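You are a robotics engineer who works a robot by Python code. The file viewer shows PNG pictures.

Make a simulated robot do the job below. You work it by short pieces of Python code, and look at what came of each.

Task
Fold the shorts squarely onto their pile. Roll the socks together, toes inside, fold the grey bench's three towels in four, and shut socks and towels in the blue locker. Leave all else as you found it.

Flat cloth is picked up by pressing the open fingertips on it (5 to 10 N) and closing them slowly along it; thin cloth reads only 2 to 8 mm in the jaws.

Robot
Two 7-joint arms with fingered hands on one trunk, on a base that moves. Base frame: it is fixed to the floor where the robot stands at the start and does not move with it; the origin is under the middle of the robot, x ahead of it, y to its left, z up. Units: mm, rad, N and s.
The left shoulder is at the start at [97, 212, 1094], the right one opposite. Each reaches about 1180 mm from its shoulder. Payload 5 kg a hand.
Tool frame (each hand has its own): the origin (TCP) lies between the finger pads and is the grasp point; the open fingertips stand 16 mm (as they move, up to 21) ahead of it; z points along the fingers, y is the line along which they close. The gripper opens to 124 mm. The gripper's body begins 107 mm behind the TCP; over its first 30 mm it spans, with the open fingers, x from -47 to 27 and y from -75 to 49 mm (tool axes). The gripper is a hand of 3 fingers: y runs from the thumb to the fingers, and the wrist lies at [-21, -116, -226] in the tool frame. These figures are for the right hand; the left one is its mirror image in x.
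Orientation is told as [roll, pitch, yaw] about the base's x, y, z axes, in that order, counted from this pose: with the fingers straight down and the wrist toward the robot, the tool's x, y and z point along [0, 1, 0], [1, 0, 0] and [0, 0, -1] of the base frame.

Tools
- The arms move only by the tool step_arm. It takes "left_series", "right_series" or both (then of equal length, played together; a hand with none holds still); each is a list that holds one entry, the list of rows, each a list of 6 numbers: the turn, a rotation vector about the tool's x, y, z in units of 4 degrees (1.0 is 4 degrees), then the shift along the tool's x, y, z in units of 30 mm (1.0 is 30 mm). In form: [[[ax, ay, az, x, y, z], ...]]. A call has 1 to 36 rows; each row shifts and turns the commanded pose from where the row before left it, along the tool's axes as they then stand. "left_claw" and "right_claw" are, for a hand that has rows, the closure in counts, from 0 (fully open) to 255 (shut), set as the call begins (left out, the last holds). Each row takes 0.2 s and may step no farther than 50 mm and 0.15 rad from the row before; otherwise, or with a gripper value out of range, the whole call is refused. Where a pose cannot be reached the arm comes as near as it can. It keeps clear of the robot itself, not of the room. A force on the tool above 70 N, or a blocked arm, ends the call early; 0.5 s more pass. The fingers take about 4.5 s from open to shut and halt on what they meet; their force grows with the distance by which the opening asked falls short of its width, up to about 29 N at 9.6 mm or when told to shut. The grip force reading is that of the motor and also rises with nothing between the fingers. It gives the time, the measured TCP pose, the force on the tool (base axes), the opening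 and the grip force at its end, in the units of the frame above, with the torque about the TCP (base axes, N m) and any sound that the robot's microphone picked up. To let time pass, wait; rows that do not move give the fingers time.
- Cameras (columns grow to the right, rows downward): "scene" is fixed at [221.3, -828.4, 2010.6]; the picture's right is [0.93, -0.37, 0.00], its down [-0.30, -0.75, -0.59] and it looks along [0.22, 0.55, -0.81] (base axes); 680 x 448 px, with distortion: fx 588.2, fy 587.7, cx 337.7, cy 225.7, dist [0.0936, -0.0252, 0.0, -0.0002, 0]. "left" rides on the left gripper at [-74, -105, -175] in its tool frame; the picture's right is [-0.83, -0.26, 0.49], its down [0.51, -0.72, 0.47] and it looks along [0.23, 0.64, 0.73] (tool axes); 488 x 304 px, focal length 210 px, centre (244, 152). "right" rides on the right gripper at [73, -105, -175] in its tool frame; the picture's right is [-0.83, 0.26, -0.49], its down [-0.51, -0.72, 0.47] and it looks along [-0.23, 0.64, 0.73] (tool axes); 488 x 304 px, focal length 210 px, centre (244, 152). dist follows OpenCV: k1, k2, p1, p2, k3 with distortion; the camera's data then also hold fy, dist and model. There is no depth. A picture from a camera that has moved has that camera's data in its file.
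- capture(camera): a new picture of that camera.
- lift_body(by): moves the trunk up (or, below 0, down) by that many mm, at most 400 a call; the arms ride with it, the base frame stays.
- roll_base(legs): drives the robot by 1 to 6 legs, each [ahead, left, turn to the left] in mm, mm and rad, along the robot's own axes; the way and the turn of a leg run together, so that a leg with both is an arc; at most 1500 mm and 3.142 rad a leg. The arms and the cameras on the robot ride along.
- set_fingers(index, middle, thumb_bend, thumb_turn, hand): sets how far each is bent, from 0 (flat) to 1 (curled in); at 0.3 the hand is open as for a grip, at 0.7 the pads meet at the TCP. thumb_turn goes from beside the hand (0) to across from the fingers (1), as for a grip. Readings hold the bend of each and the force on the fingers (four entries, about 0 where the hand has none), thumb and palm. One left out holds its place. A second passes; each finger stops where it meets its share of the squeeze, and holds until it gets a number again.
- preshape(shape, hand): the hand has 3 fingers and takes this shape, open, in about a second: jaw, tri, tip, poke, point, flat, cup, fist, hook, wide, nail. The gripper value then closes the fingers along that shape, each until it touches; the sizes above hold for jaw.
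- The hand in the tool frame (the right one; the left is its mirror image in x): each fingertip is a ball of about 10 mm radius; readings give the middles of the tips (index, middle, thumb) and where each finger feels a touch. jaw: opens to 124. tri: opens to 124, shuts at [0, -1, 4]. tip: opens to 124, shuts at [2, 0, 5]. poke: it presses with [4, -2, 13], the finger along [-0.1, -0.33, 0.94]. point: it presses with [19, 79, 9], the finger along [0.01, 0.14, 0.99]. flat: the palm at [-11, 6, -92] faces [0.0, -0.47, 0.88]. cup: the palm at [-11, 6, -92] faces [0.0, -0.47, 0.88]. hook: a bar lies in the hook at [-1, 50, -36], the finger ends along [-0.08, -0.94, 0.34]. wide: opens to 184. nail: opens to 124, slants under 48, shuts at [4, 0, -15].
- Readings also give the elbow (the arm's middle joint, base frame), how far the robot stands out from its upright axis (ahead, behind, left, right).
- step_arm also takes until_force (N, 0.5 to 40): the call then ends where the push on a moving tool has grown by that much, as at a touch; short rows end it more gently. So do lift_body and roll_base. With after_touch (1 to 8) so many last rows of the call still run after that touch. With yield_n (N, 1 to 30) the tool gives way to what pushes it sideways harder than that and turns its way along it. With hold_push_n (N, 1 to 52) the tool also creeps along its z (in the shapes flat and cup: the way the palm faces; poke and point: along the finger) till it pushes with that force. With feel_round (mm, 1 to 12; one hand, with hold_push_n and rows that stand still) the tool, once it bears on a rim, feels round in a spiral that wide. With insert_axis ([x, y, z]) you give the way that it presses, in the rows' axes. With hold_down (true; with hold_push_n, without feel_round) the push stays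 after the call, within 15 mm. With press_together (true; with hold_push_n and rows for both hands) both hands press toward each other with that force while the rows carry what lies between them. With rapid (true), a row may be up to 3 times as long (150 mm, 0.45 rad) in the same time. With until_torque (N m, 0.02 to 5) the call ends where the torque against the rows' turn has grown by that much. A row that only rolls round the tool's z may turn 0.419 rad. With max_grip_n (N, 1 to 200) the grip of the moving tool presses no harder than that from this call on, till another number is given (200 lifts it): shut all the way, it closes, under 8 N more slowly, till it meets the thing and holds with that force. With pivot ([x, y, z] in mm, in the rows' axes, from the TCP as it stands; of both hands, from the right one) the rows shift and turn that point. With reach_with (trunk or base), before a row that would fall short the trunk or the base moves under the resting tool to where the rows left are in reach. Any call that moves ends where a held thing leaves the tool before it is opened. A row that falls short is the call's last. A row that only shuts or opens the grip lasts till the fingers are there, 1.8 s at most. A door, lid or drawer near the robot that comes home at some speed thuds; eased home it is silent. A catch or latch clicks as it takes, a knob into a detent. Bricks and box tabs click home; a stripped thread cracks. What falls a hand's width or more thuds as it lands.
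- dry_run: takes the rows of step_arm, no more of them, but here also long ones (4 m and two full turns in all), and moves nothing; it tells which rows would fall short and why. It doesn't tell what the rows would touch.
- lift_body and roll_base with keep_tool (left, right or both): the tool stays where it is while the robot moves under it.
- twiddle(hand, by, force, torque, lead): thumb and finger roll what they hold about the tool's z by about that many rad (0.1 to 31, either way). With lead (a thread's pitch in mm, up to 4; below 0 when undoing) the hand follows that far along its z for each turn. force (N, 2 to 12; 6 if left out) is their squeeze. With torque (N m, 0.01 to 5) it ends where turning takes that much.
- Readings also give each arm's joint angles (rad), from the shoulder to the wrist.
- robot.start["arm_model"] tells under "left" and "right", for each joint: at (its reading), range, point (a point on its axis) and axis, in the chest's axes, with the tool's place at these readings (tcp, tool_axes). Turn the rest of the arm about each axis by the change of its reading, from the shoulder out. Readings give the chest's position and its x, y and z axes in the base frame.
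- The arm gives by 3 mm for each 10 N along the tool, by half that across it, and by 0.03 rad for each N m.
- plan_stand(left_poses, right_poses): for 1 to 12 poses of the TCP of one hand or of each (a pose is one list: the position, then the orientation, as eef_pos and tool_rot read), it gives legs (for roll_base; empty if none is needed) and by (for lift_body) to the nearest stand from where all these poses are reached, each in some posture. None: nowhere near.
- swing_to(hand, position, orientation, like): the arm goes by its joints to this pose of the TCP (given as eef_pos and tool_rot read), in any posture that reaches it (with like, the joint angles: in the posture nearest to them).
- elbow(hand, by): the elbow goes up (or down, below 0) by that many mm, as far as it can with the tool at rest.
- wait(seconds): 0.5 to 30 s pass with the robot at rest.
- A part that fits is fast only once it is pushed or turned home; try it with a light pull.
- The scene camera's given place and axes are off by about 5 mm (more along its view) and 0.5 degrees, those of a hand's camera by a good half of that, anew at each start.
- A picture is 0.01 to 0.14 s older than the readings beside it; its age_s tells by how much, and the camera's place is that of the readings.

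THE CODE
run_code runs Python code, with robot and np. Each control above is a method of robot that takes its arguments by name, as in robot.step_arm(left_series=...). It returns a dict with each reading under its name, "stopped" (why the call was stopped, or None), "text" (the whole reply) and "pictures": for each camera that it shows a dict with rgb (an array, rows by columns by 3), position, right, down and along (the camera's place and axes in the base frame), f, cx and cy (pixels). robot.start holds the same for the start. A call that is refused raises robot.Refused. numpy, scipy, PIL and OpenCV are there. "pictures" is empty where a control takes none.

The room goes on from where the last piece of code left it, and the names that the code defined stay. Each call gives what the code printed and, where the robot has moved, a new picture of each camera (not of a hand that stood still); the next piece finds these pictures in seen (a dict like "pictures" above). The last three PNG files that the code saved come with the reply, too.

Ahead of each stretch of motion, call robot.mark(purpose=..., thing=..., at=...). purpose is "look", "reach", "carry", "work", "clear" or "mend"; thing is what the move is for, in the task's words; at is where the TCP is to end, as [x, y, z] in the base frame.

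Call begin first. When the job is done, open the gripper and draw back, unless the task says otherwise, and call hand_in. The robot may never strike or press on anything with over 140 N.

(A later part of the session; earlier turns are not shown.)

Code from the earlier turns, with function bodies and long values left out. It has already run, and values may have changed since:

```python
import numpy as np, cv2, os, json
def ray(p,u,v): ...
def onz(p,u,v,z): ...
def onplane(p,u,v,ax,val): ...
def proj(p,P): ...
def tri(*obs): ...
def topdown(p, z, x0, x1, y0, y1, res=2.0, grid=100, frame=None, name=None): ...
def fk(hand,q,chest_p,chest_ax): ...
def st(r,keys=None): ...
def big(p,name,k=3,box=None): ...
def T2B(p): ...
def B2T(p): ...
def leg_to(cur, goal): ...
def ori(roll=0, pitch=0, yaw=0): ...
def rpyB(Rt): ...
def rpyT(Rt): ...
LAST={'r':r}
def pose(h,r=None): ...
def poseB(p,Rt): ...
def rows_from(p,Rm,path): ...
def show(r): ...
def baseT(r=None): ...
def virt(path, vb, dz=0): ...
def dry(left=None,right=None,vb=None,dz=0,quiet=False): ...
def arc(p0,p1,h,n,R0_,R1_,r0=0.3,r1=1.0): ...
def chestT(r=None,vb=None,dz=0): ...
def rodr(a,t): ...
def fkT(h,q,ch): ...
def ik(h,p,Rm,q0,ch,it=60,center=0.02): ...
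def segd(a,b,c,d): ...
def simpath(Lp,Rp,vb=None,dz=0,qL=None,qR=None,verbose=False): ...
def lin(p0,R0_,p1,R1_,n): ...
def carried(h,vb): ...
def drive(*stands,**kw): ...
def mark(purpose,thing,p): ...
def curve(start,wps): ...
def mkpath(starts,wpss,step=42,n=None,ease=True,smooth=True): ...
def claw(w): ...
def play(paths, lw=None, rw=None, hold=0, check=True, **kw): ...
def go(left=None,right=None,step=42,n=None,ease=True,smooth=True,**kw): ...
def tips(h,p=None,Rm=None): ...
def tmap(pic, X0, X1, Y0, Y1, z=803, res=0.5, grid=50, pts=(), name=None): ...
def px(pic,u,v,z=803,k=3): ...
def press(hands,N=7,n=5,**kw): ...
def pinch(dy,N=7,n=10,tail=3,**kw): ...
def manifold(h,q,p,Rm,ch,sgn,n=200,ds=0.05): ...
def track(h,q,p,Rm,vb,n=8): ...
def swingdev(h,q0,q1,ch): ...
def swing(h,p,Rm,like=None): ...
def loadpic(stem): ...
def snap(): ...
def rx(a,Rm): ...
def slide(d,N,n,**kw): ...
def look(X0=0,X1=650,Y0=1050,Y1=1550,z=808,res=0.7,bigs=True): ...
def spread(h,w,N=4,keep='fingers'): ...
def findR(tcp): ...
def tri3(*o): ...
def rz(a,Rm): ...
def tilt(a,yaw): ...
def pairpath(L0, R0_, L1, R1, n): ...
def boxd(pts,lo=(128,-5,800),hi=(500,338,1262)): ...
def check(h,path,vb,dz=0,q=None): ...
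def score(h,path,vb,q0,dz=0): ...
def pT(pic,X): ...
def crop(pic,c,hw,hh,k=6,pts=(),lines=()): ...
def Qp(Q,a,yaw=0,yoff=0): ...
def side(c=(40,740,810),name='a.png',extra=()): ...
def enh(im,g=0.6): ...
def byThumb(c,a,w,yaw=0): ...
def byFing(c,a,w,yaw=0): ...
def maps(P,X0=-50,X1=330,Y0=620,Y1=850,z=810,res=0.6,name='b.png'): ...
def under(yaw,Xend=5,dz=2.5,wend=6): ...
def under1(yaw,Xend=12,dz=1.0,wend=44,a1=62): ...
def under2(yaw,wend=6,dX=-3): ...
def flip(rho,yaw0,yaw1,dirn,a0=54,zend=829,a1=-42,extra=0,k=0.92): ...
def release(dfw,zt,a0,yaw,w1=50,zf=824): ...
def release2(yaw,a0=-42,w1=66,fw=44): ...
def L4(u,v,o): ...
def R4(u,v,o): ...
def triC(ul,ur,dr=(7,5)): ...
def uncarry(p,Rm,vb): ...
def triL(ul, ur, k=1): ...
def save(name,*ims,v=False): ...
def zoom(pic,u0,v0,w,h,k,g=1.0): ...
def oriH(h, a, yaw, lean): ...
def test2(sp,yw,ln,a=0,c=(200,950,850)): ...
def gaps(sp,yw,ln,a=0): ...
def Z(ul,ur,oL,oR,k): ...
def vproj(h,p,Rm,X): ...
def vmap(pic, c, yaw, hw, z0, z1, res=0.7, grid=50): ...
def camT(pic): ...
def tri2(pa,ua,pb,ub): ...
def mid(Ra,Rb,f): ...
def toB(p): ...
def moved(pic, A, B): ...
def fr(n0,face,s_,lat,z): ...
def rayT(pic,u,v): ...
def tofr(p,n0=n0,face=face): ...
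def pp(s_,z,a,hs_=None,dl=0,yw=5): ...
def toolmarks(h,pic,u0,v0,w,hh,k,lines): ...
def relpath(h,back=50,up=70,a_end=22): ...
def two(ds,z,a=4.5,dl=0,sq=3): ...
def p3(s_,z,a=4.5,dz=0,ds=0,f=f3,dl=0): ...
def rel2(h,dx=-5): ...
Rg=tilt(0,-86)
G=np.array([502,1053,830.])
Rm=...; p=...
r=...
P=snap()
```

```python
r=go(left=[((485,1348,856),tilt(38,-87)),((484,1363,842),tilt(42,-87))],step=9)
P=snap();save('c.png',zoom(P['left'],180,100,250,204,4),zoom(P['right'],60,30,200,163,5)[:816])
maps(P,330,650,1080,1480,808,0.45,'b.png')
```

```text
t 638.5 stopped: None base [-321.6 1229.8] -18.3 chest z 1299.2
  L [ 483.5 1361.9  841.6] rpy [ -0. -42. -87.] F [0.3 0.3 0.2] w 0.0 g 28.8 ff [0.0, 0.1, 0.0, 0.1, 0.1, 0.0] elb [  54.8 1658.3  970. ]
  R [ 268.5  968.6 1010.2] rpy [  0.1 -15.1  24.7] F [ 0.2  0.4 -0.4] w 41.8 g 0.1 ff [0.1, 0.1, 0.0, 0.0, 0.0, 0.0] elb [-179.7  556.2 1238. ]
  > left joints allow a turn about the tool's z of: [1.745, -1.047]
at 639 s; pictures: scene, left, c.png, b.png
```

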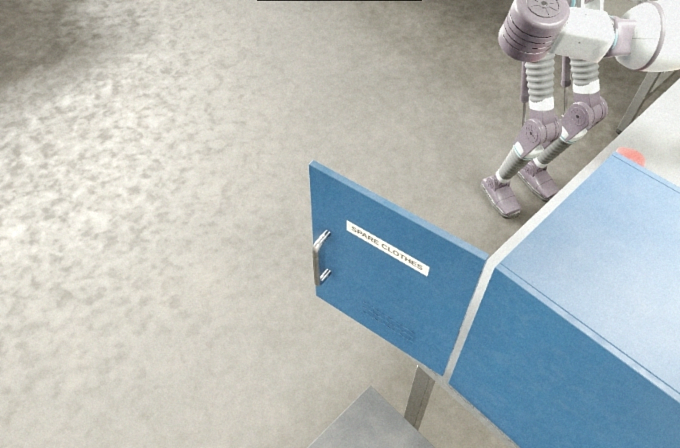

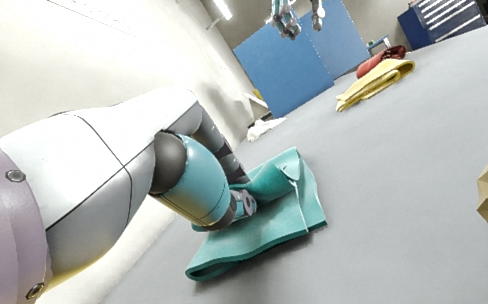

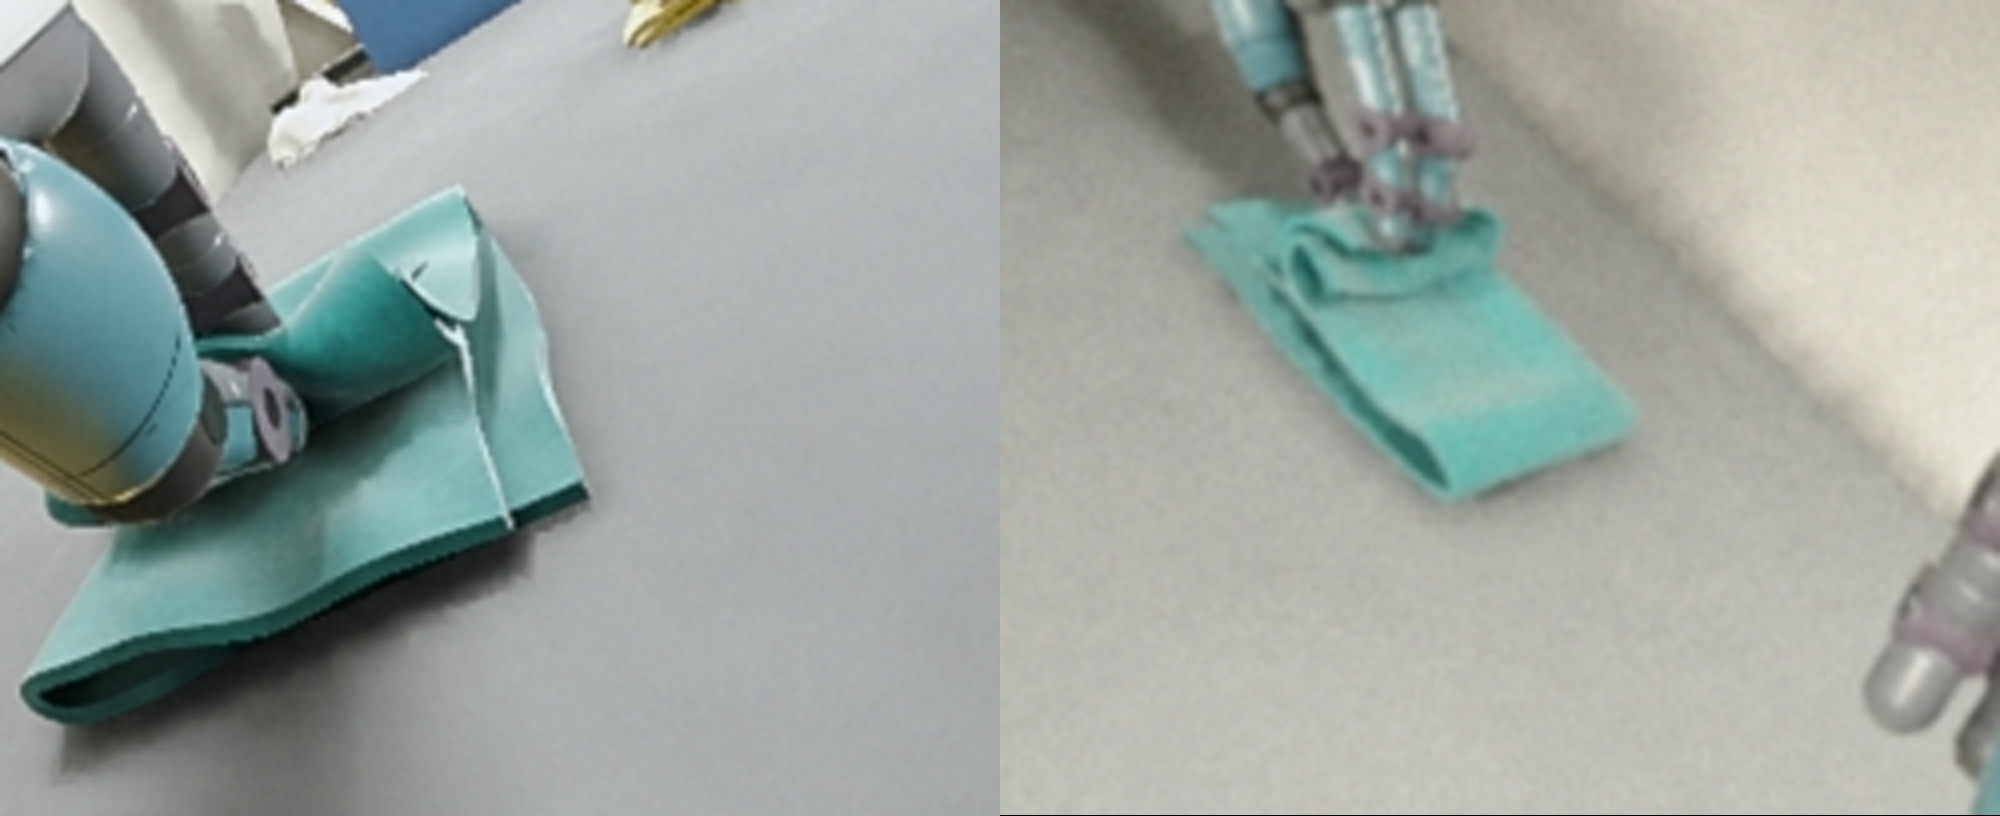

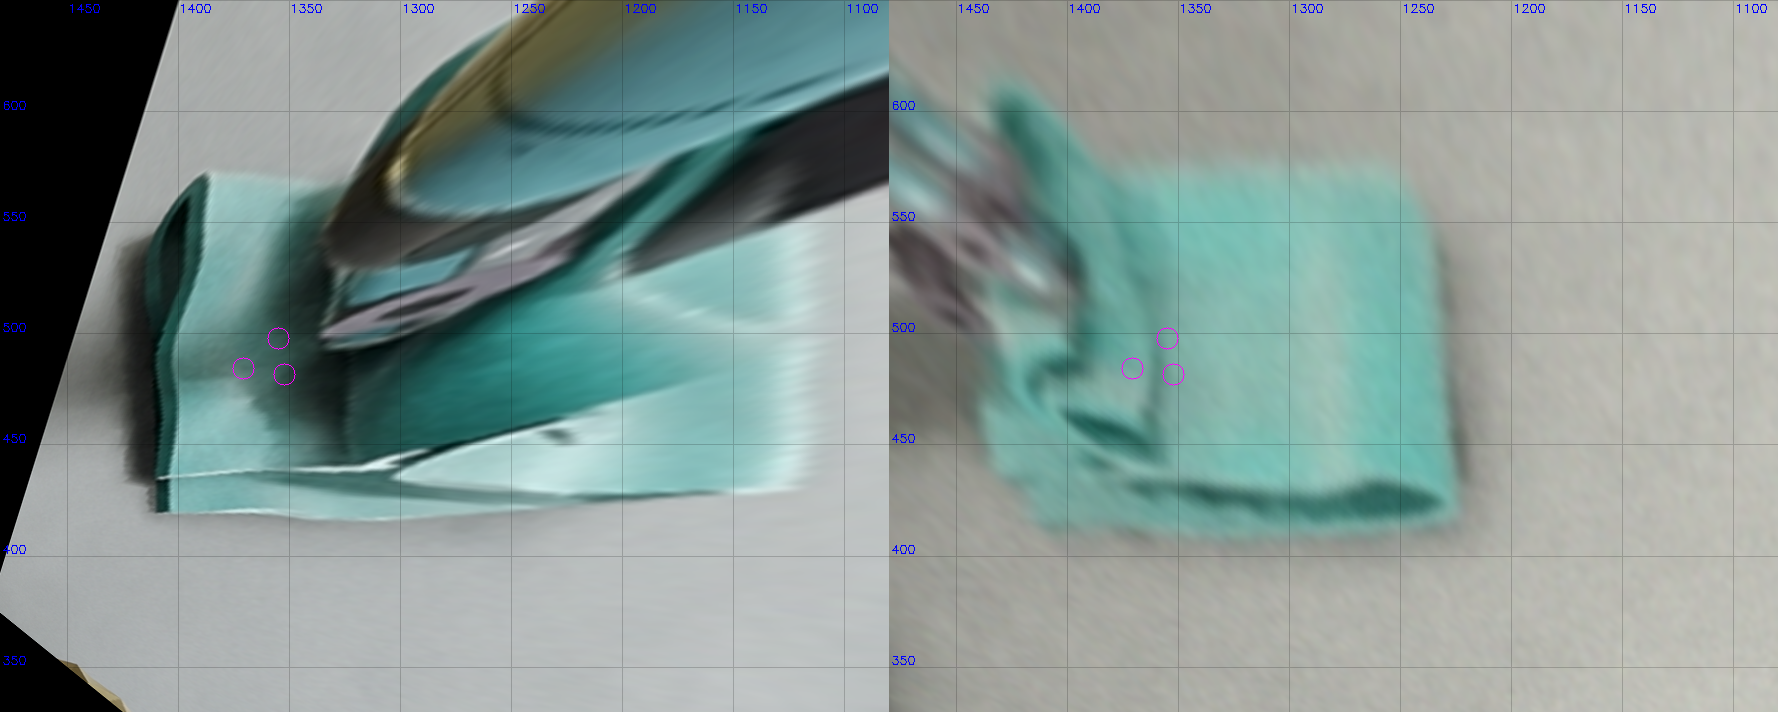

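```python
p,Rm=pose('left');z=Rm[:,2]
path=[(p+[0,0,0],Rm),(p+[0,0,0.5],Rm),(p+[0,0,1],Rm)]+[(p-z*d+[0,0,1.5],Rm) for d in (4,10,18,28,40,52)]
q=path[-1][0]
for f in (0.2,0.45,0.7,0.9,1.0): path.append((q+np.array([0,-15*f,55*f]),mid(Rm,tilt(12,-87),f)))
mark('clear','teal towel',path[-1][0])
r=play({'left':path},lw=40)
P=snap();save('c.png',zoom(P['left'],180,100,250,204,4),zoom(P['right'],60,30,200,163,5)[:816])
maps(P,330,650,1130,1480,812,0.4,'b.png')
```

```text
t 642.6 stopped: None base [-321.5 1229.9] -18.3 chest z 1299.6
  L [ 482.  1382.1  937.3] rpy [  0.1 -11.8 -87. ] F [0.8 0.  0. ] w 39.6 g 0.1 ff [0.0, 0.2, 0.0, 0.0, 0.1, 0.0] elb [  93.2 1716.9 1067.9]
  R [ 268.4  968.9 1010.3] rpy [  0.1 -15.1  24.7] F [ 0.1  0.1 -0.3] w 41.8 g 0.0 ff [0.0, 0.1, 0.0, 0.0, 0.0, 0.0] elb [-179.9  556.3 1239.1]
  > left joints allow a turn about the tool's z of: [2.094, -3.665]
at 643 s; pictures: scene, left, c.png, b.png
```

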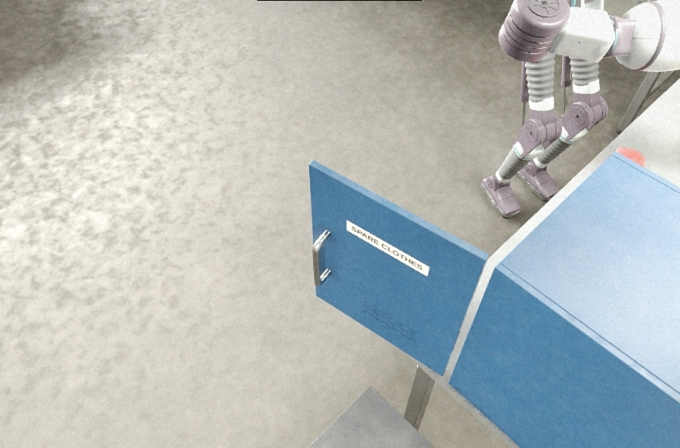

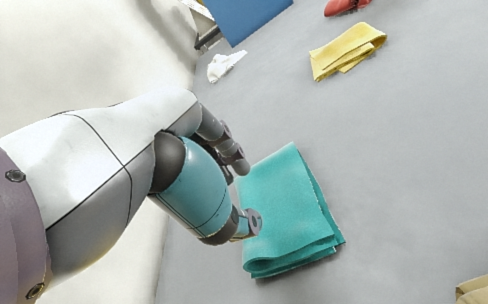

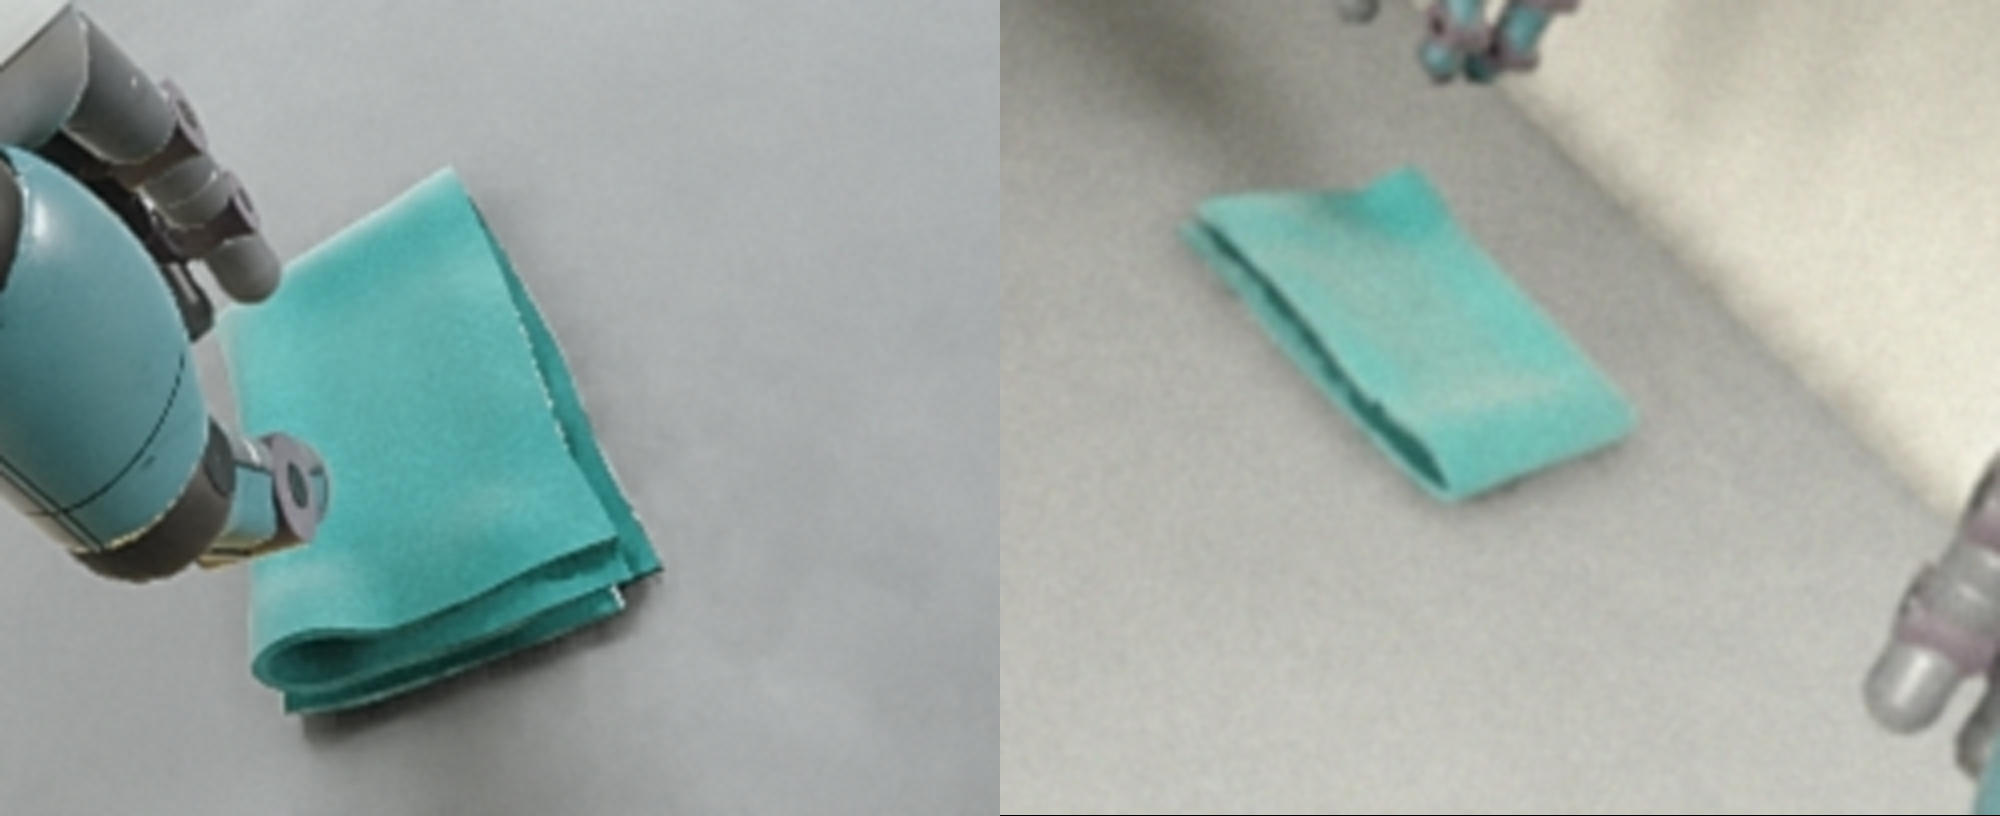

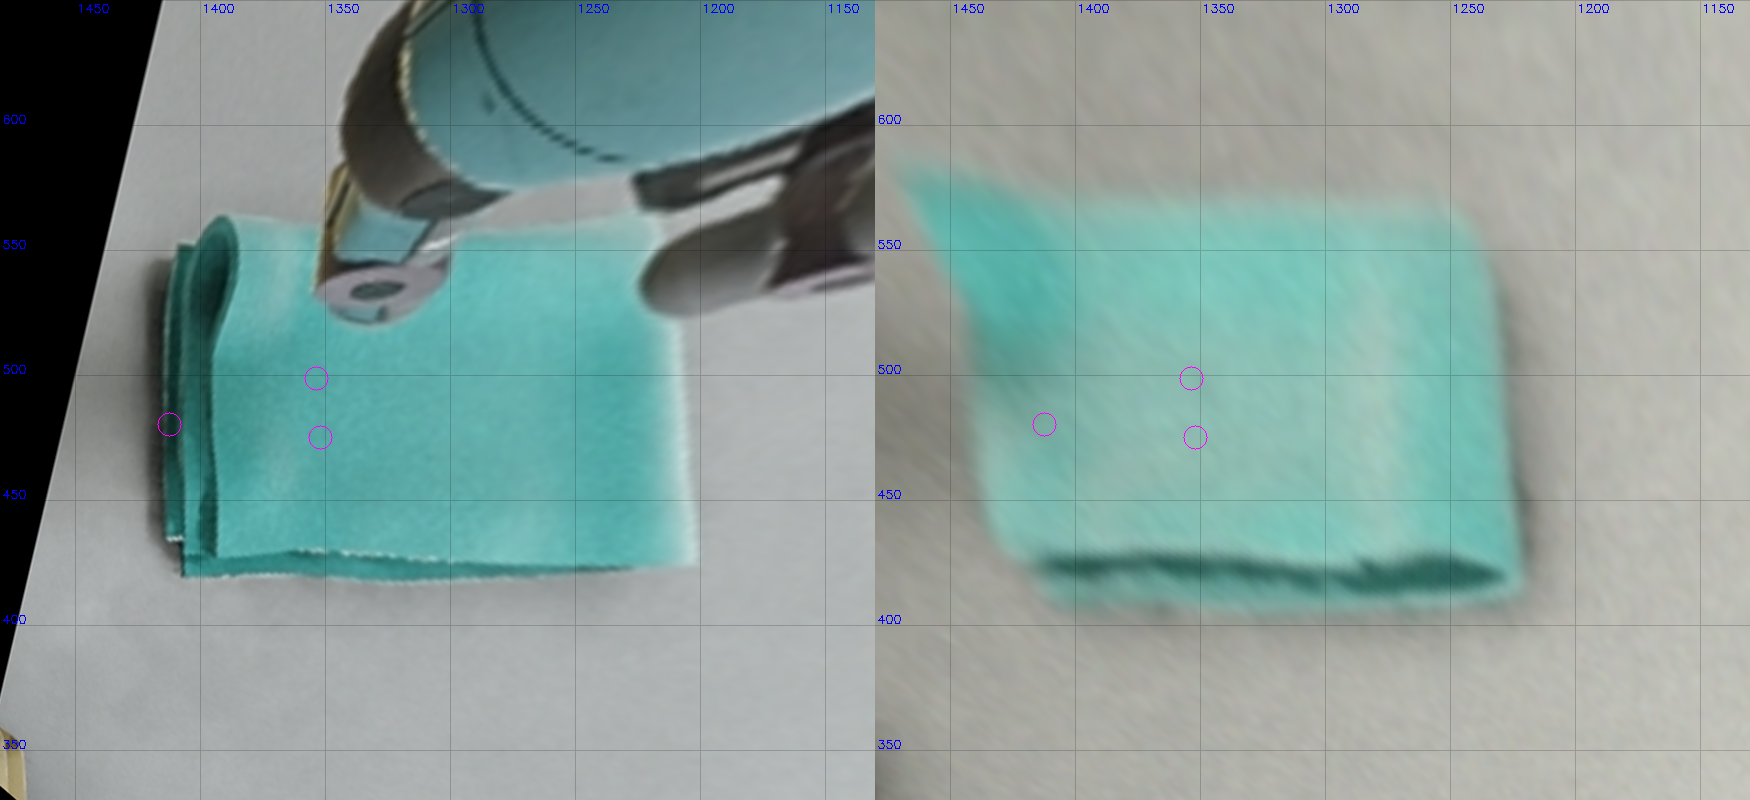

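```python
save('a.png',zoom(P['right'],10,180,230,124,6))
save('b.png',zoom(P['left'],295,10,110,85,10))
save('c.png',tmap(P['right'],100,380,860,1140,z=812,res=0.35))
```

```text
at 643 s; pictures: a.png, b.png, c.png
```

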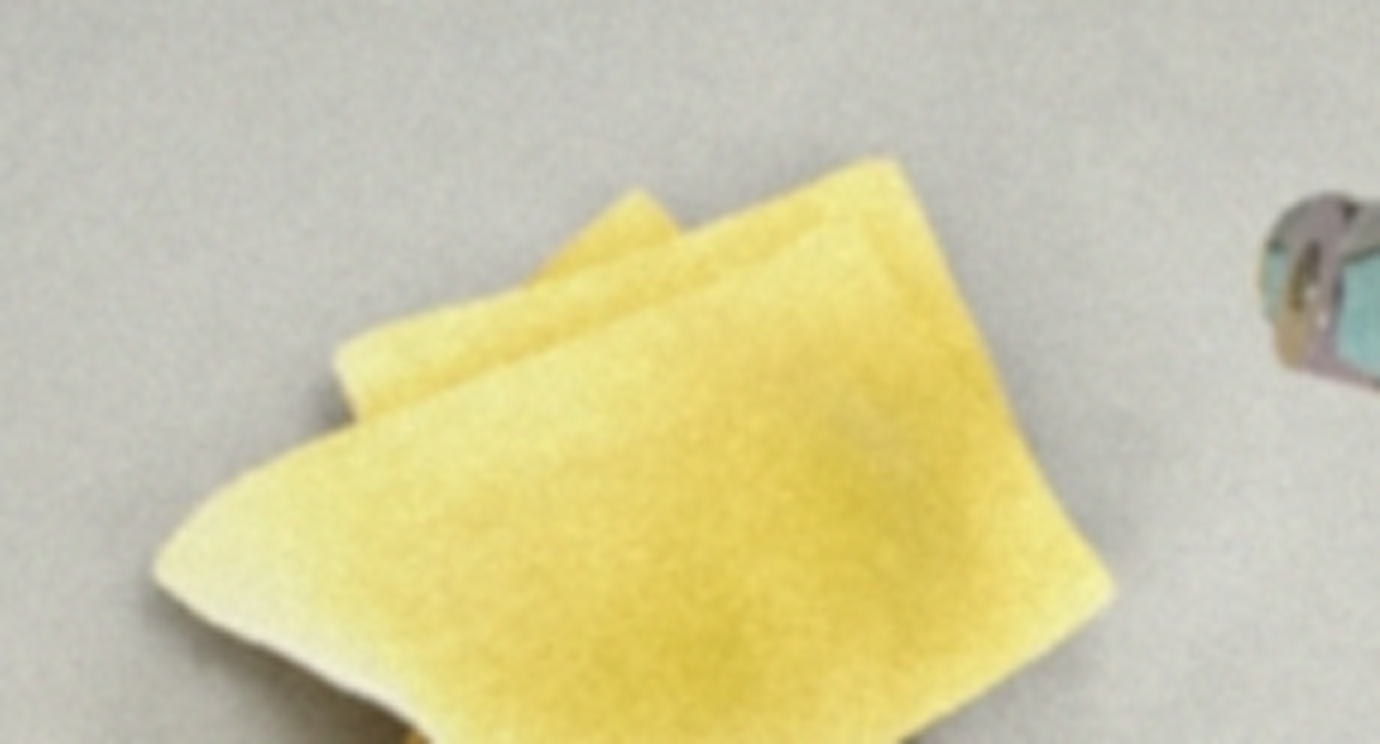

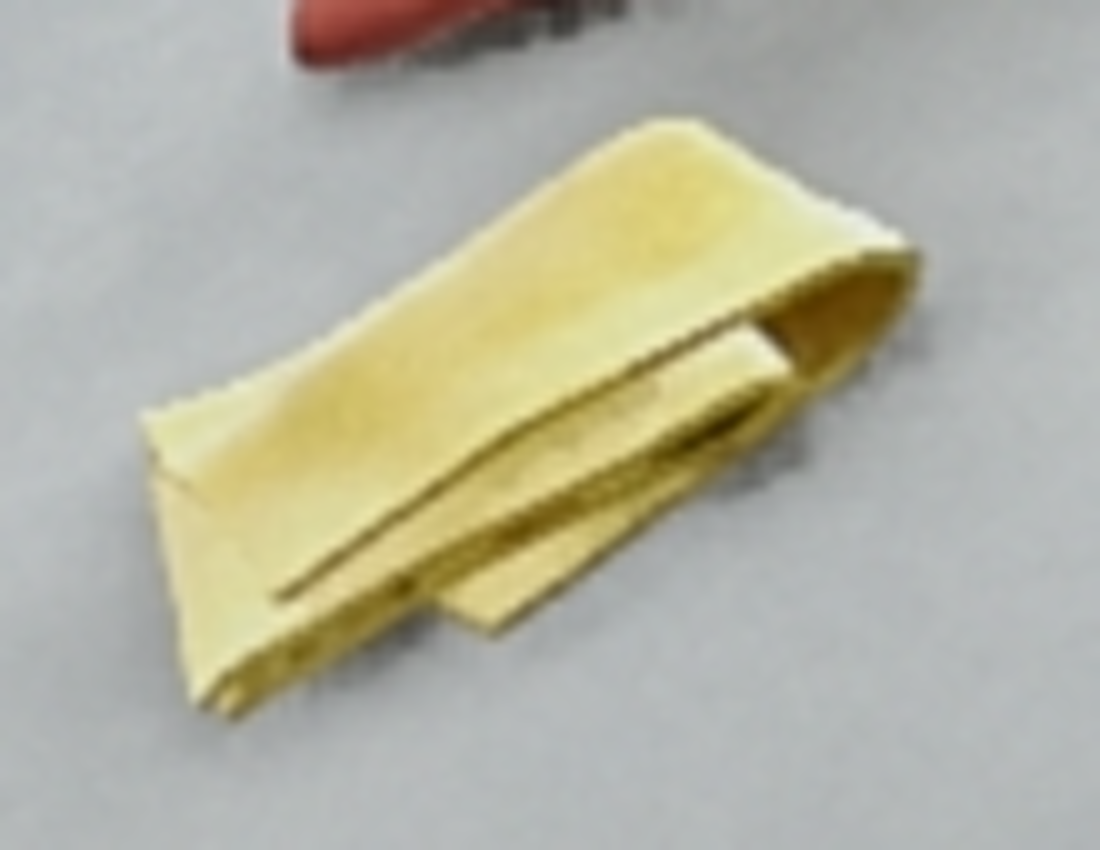

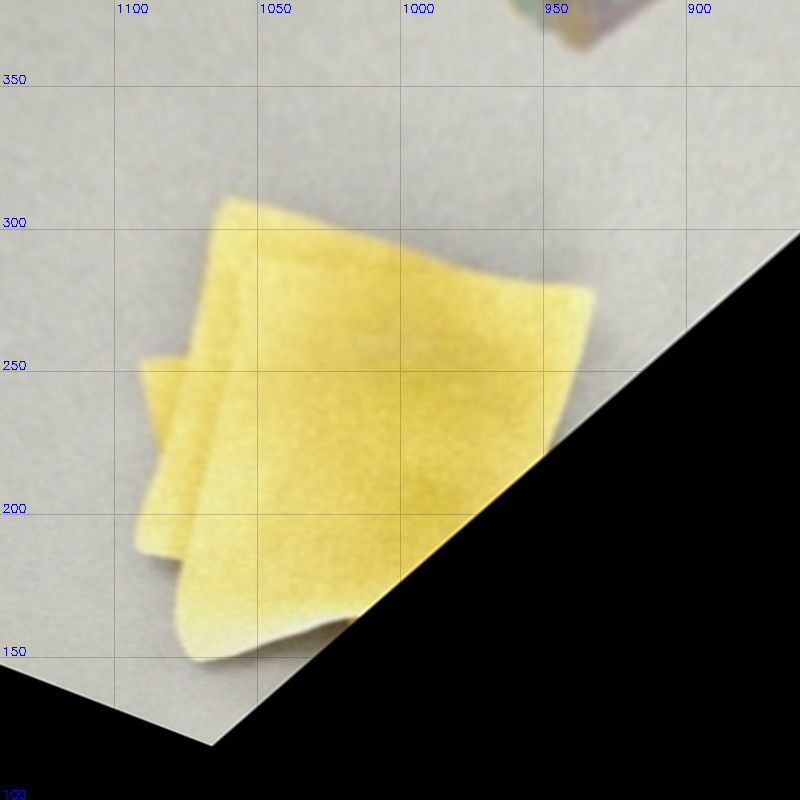

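```python
vb=np.array([-320,1017,-8.])
Lg=uncarry((255,1015,915),tilt(2,-6),vb); Rg_=uncarry((300,760,1010),tilt(40,30),vb)
print(Lg[0],Rg_[0])
pl0=pose('left');pr0=pose('right')
A=[((400,1280,960),tilt(8,-55)),Lg]
Bq=[((255,920,1012),tilt(25,22)),Rg_]
ps=mkpath([pl0,pr0],[A,Bq],step=40)
print(len(ps[0]),[round(np.linalg.norm(a[0]-b[0])) for a,b in zip(*ps)])
check('right',ps[1][::4]+[ps[1][-1]],baseT(),q=LAST['r']['right_joint angles']); check('left',ps[0][::4]+[ps[0][-1]],baseT(),q=LAST['r']['left_joint angles'])
check('right',[((300,760,1010),tilt(40,30))],vb,q=LAST['r']['right_joint angles'])
```

```text
[ 243.8 1124.8  915. ] [ 242.3  865.9 1010. ]
13 [466, 455, 441, 425, 408, 391, 372, 352, 333, 313, 295, 282, 276]
   r [ 267.3  965.  1010.5] [1.67, 1.0, -1.47, 2.2, 0.83, -0.75, 0.69] err 0 0.0 elb [-190.8  556.9 1213.3] locker 381
   r [ 257.2  928.7 1011.9] [1.52, 1.11, -1.36, 2.24, 0.69, -0.62, 0.72] err 0 0.0 elb [-250.6  545.8 1194.7] locker 404
   r [ 248.4  892.9 1011.6] [1.31, 1.21, -1.22, 2.24, 0.45, -0.43, 0.86] err 0 0.0 elb [-309.5  542.1 1180.9] locker 418
   r [ 242.3  865.9 1010. ] [1.05, 1.24, -1.0, 2.23, 0.13, -0.29, 1.08] err 0 0.0 elb [-351.9  547.5 1159.6] locker 421
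   r [ 242.3  865.9 1010. ] [1.04, 1.24, -0.99, 2.23, 0.15, -0.29, 1.07] err 0 0.0 elb [-352.4  548.  1158. ] locker 421
   l [ 477.1 1375.   941. ] [0.94, 0.98, -0.4, 1.54, 1.75, -1.27, -1.0] err 0 0.0 elb [  88.1 1724.1 1071.9] locker 1122
   l [ 417.8 1300.5  959.3] [0.87, 1.07, -0.49, 1.94, 1.33, -0.98, -0.21] err 0 0.0 elb [  63.3 1757.5 1091.9] locker 1103
   l [ 332.1 1208.6  948.6] [0.92, 0.94, -0.66, 2.24, 0.68, -1.27, 0.66] err 0 0.0 elb [  85.8 1707.4 1047.2] locker 969
   l [ 243.8 1124.8  915. ] [1.03, 0.69, -0.97, 2.33, 0.33, -1.72, 1.16] err 0 0.0 elb [ 124.9 1599.7  994.5] locker 842
   l [ 243.8 1124.8  915. ] [1.14, 0.74, -1.09, 2.33, 0.38, -1.69, 1.26] err 0 0.0 elb [ 148.3 1609.7 1029.5] locker 842
   r [ 300  760 1010] [1.18, 1.27, -1.16, 2.23, -0.02, -0.29, 1.26] err 0 0.0 elb [-220.2  336.  1179.6] locker 229
at 643 s; pictures: none, as the robot has not moved
```

```python
mark('mend','yellow towel',(255,1015,830))
r=play({'left':ps[0],'right':ps[1]},lw=26,rw=44)
r=drive(vb)
P=snap();save('c.png',zoom(P['left'],180,100,308,204,4))
save('a.png',tmap(P['left'],130,370,880,1130,z=814,res=0.3,pts=tips('left')))
```

```text
t 645.6 stopped: None base [-321.5 1229.9] -18.3 chest z 1298.6
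  L [ 243.8 1124.3  916. ] rpy [ -0.4  -2.  -16.2] F [ 0.5  0.4 -0.1] w 26.8 g 0.1 ff [0.0, 0.0, 0.1, 0.0, 0.1, 0.0] elb [  75.  1568.6  931. ]
  R [ 242.3  865.3 1009.3] rpy [ -0.  -39.7  19.9] F [-0.1  0.4 -0.3] w 44.2 g 0.0 ff [0.0, 0.0, 0.0, 0.1, 0.0, 0.0] elb [-345.1  541.3 1179.2]
  > left joints allow a turn about the tool's z of: [4.538, -0.349]
  > right joints allow a turn about the tool's z of: [2.443, -4.887]
t 648.5 stopped: None base [-319.9 1014.5] -7.8 chest z 1298.7
  L [ 254.2 1015.2  915.3] rpy [-0.3 -1.8 -5.9] F [ 0.7  0.1 -0.3] w 26.8 g 0.0 ff [0.0, 0.0, 0.0, 0.0, 0.0, 0.1] elb [   8.  1422.2  931.1]
  R [ 299.6  760.2 1009.4] rpy [  0.1 -40.1  30.3] F [-0.3  0.6 -0.2] w 44.2 g 0.0 ff [0.0, 0.0, 0.0, 0.0, 0.1, 0.0] elb [-221.   336.4 1177.1]
at 648 s; pictures: scene, right, left, c.png, a.png
```

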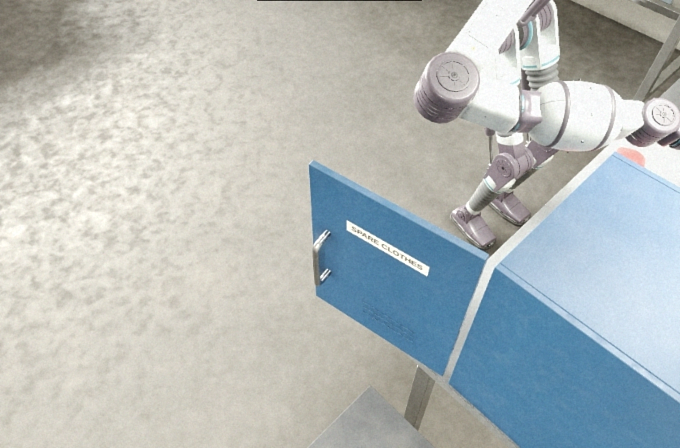

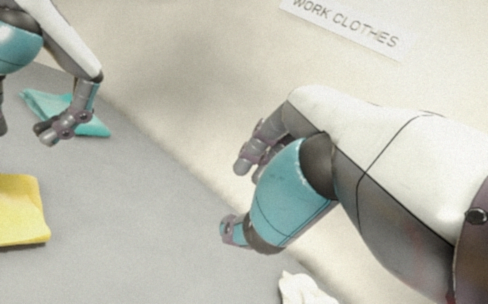

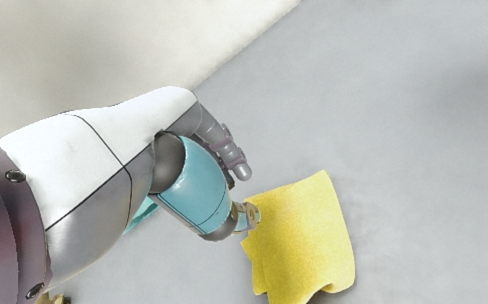

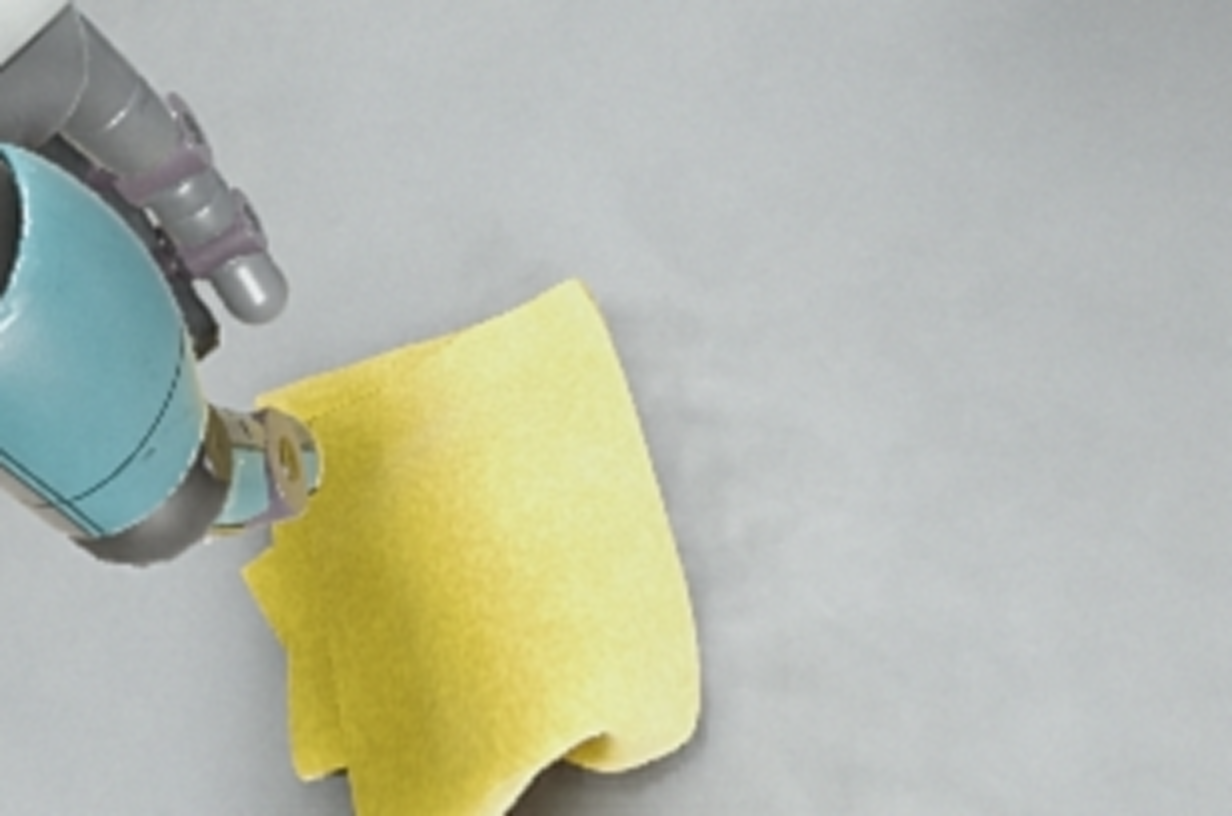

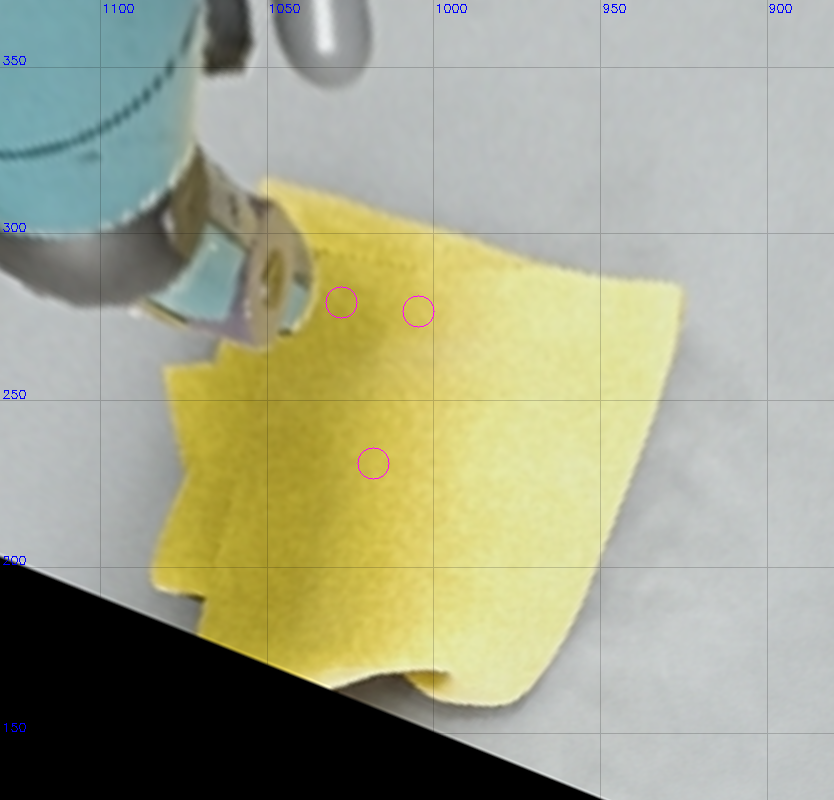

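```python
Rg=tilt(0,-6);G=np.array([259,1021,842.])
r=go(left=[(G,Rg)],step=22)
r=press(['left'],N=6,n=7)
print(tips('left').round(1))
r=pinch({'left':-4},N=6,n=5,tail=4)
print(LAST['r']['left_fingertips'])
if r['left_width']<16:
    p,Rm=pose('left')
    r=go(left=[(p+[0,0,20],Rm),(p+[0,-10,70],tilt(8,-8))],step=16)
P=snap();save('c.png',zoom(P['left'],180,100,250,204,4),zoom(P['right'],0,80,200,204,4))
```

```text
t 649.8 stopped: None base [-319.9 1014.3] -7.8 chest z 1298.1
  L [ 258.9 1021.6  841.6] rpy [ 0.  0. -6.] F [ 0.8  0.1 -0.2] w 26.8 g 0.0 ff [0.1, 0.0, 0.0, 0.1, 0.0, 0.0] elb [ -22.7 1437.2  921.2]
  R [ 299.8  760.8 1009.5] rpy [  0.1 -40.1  30.3] F [0.2 0.3 0.2] w 44.2 g 0.1 ff [0.0, 0.1, 0.1, 0.0, 0.0, 0.1] elb [-221.   336.4 1177.1]
  > left joints allow a turn about the tool's z of: [4.538, -0.524]
t 651.5 stopped: None base [-320.  1014.4] -7.8 chest z 1298.2
  L [ 258.6 1020.8  829.3] rpy [ 0.   0.  -5.9] F [ 0.1 -0.3  3.7] w 23.4 g 0.0 ff [0.1, 0.0, 0.0, 0.0, 0.0, 0.0] elb [ -28.9 1437.5  917.8]
  R [ 299.3  760.5 1009.6] rpy [  0.1 -40.1  30.3] F [ 0.3  0.4 -0.1] w 44.2 g 0.0 ff [0.1, 0.0, 0.0, 0.1, 0.0, 0.0] elb [-221.   336.4 1177.1]
  > left joints allow a turn about the tool's z of: [4.363, -1.396]
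[[ 281.  1010.1  824.1]
 [ 283.4 1033.2  824.4]
 [ 235.6 1023.   825.8]]
t 654.9 stopped: None base [-319.9 1014.3] -7.8 chest z 1298.2
  L [ 255.4 1021.7  827.8] rpy [-0.1 -0.2 -5.9] F [2.8 0.2 6.3] w 0.0 g 29.5 ff [0.0, 0.1, 0.1, 0.0, 0.0, 0.1] elb [ -31.9 1438.7  917. ]
  R [ 299.5  760.6 1009.5] rpy [  0.1 -40.1  30.3] F [ 0.3  0.3 -0.1] w 44.2 g 0.1 ff [0.1, 0.0, 0.0, 0.0, 0.1, 0.0] elb [-221.   336.4 1177.1]
  > left joints allow a turn about the tool's z of: [4.538, -1.396]
[[-9.2, 2.9, 5.1], [15.8, 3.2, 4.3], [1.7, -13.8, 3.8]]
t 656.8 stopped: None base [-319.8 1014.4] -7.8 chest z 1297.7
  L [ 255.7 1011.4  895.5] rpy [-0.1 -7.6 -8.1] F [ 0.8  0.  -0.2] w 0.0 g 29.2 ff [0.0, 0.1, 0.1, 0.1, 0.0, 0.1] elb [ -13.8 1437.7  926. ]
  R [ 299.8  760.7 1009.8] rpy [  0.  -40.1  30.3] F [-0.1  0.1 -0.1] w 44.2 g 0.1 ff [0.1, 0.0, 0.0, 0.1, 0.0, 0.0] elb [-221.   336.4 1177.1]
  > left joints allow a turn about the tool's z of: [4.712, -0.524]
at 657 s; pictures: scene, left, c.png
```

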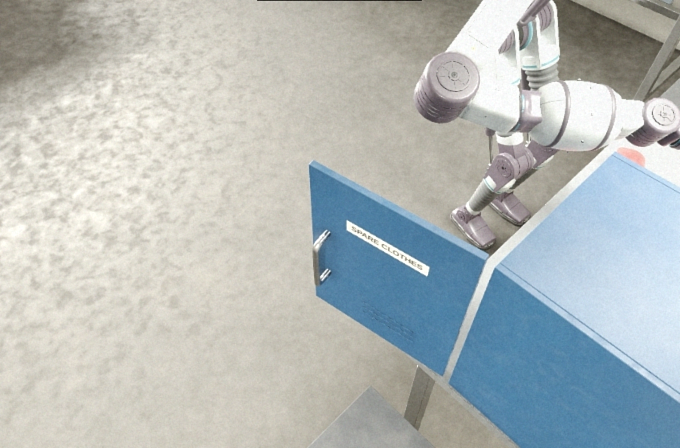

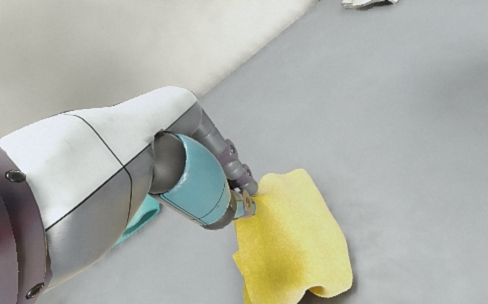

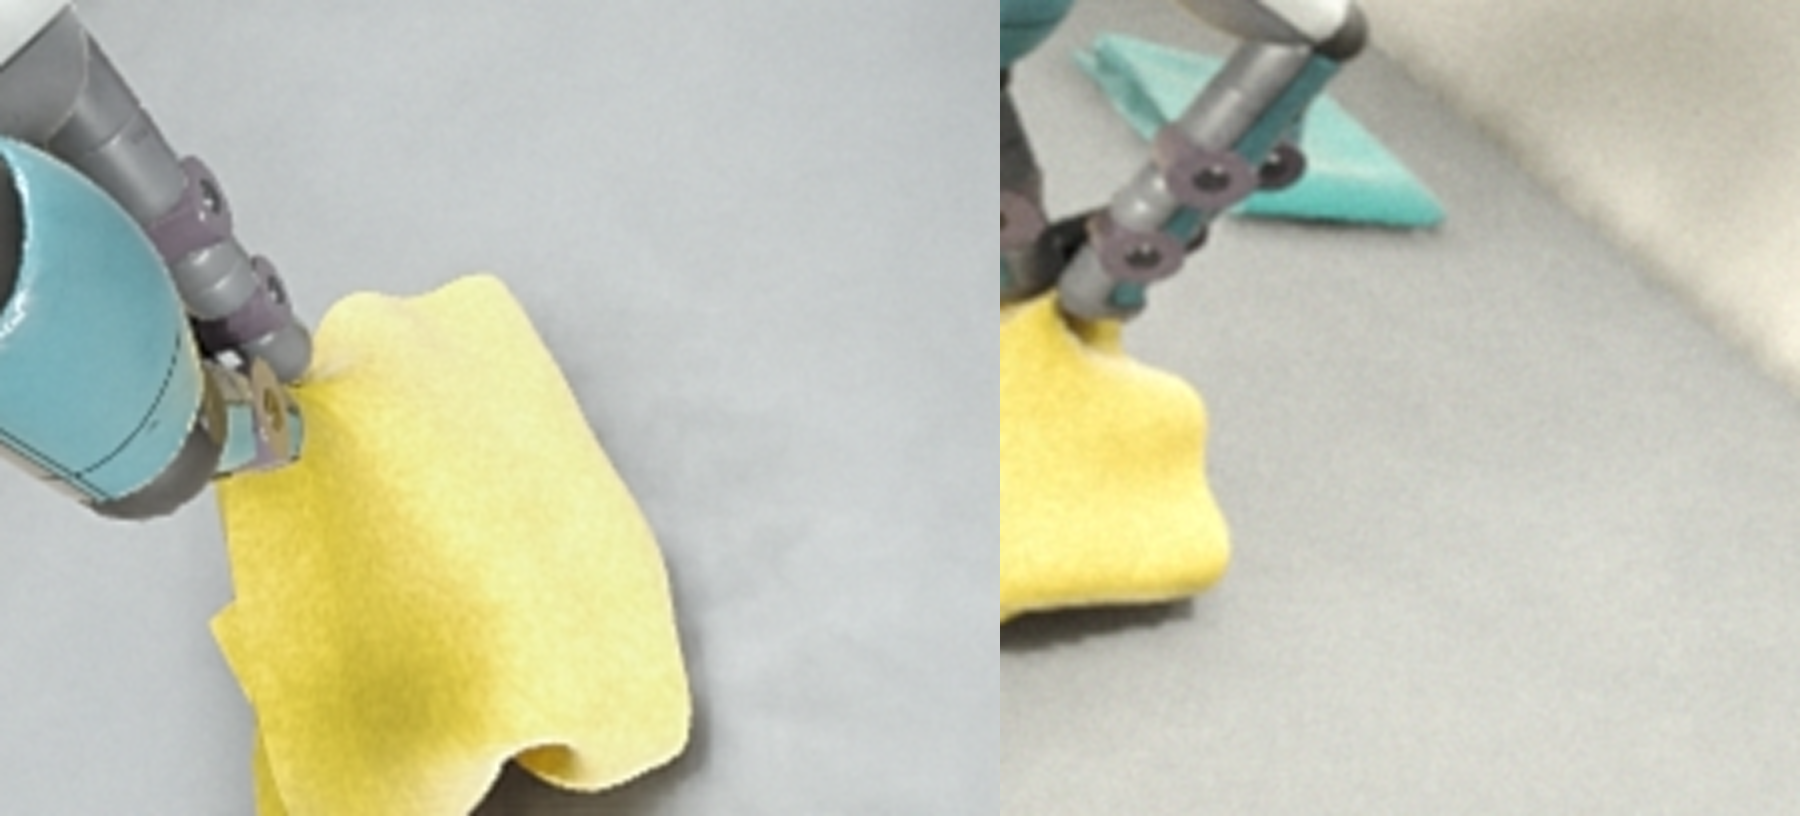

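```python
mark('mend','yellow towel',(400,1040,1200))
r=go(left=[((265,1005,1020),tilt(20,-14)),((320,1020,1150),tilt(32,-22)),((400,1040,1205),tilt(36,-26))],step=26)
r=show(robot.wait(seconds=0.5))
P=snap();save('c.png',zoom(P['left'],180,100,308,204,3),zoom(P['right'],0,0,300,304,2)[:608].repeat(1,0) if False else zoom(P['left'],180,100,8,204,3))
save('a.png',zoom(P['right'],0,0,300,304,3))
print(LAST['r']['left_fingertips'])
```

```text
t 661.0 stopped: None base [-320.  1014.4] -7.8 chest z 1297.8
  L [ 398.4 1039.6 1205.1] rpy [  0.4 -36.2 -26.2] F [ 0.7  0.2 -0.6] w 0.0 g 28.7 ff [0.1, 0.1, 0.0, 0.0, 0.1, 0.0] elb [  80.7 1483.1 1045.1]
  R [ 299.6  760.6 1009.5] rpy [  0.1 -40.1  30.3] F [ 0.2  0.3 -0.1] w 44.2 g 0.1 ff [0.0, 0.0, 0.0, 0.0, 0.0, 0.0] elb [-221.   336.4 1177.1]
  > left joints allow a turn about the tool's z of: [4.014, -1.047]
t 661.9 stopped: None base [-319.9 1014.3] -7.8 chest z 1297.8
  L [ 398.4 1039.5 1204.9] rpy [  0.4 -36.2 -26.2] F [ 0.8  0.3 -0.5] w 0.0 g 29.3 ff [0.0, 0.1, 0.0, 0.0, 0.0, 0.1] elb [  80.7 1483.1 1045.1]
  R [ 299.7  760.6 1009.4] rpy [  0.1 -40.1  30.3] F [ 0.3 -0.  -0.1] w 44.2 g 0.1 ff [0.1, 0.0, 0.1, 0.0, 0.1, 0.0] elb [-221.   336.4 1177.1]
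[[-8.7, 4.2, 5.3], [13.8, 2.7, 3.7], [1.7, -13.8, 3.8]]
at 663 s; pictures: scene, left, c.png, a.png
```

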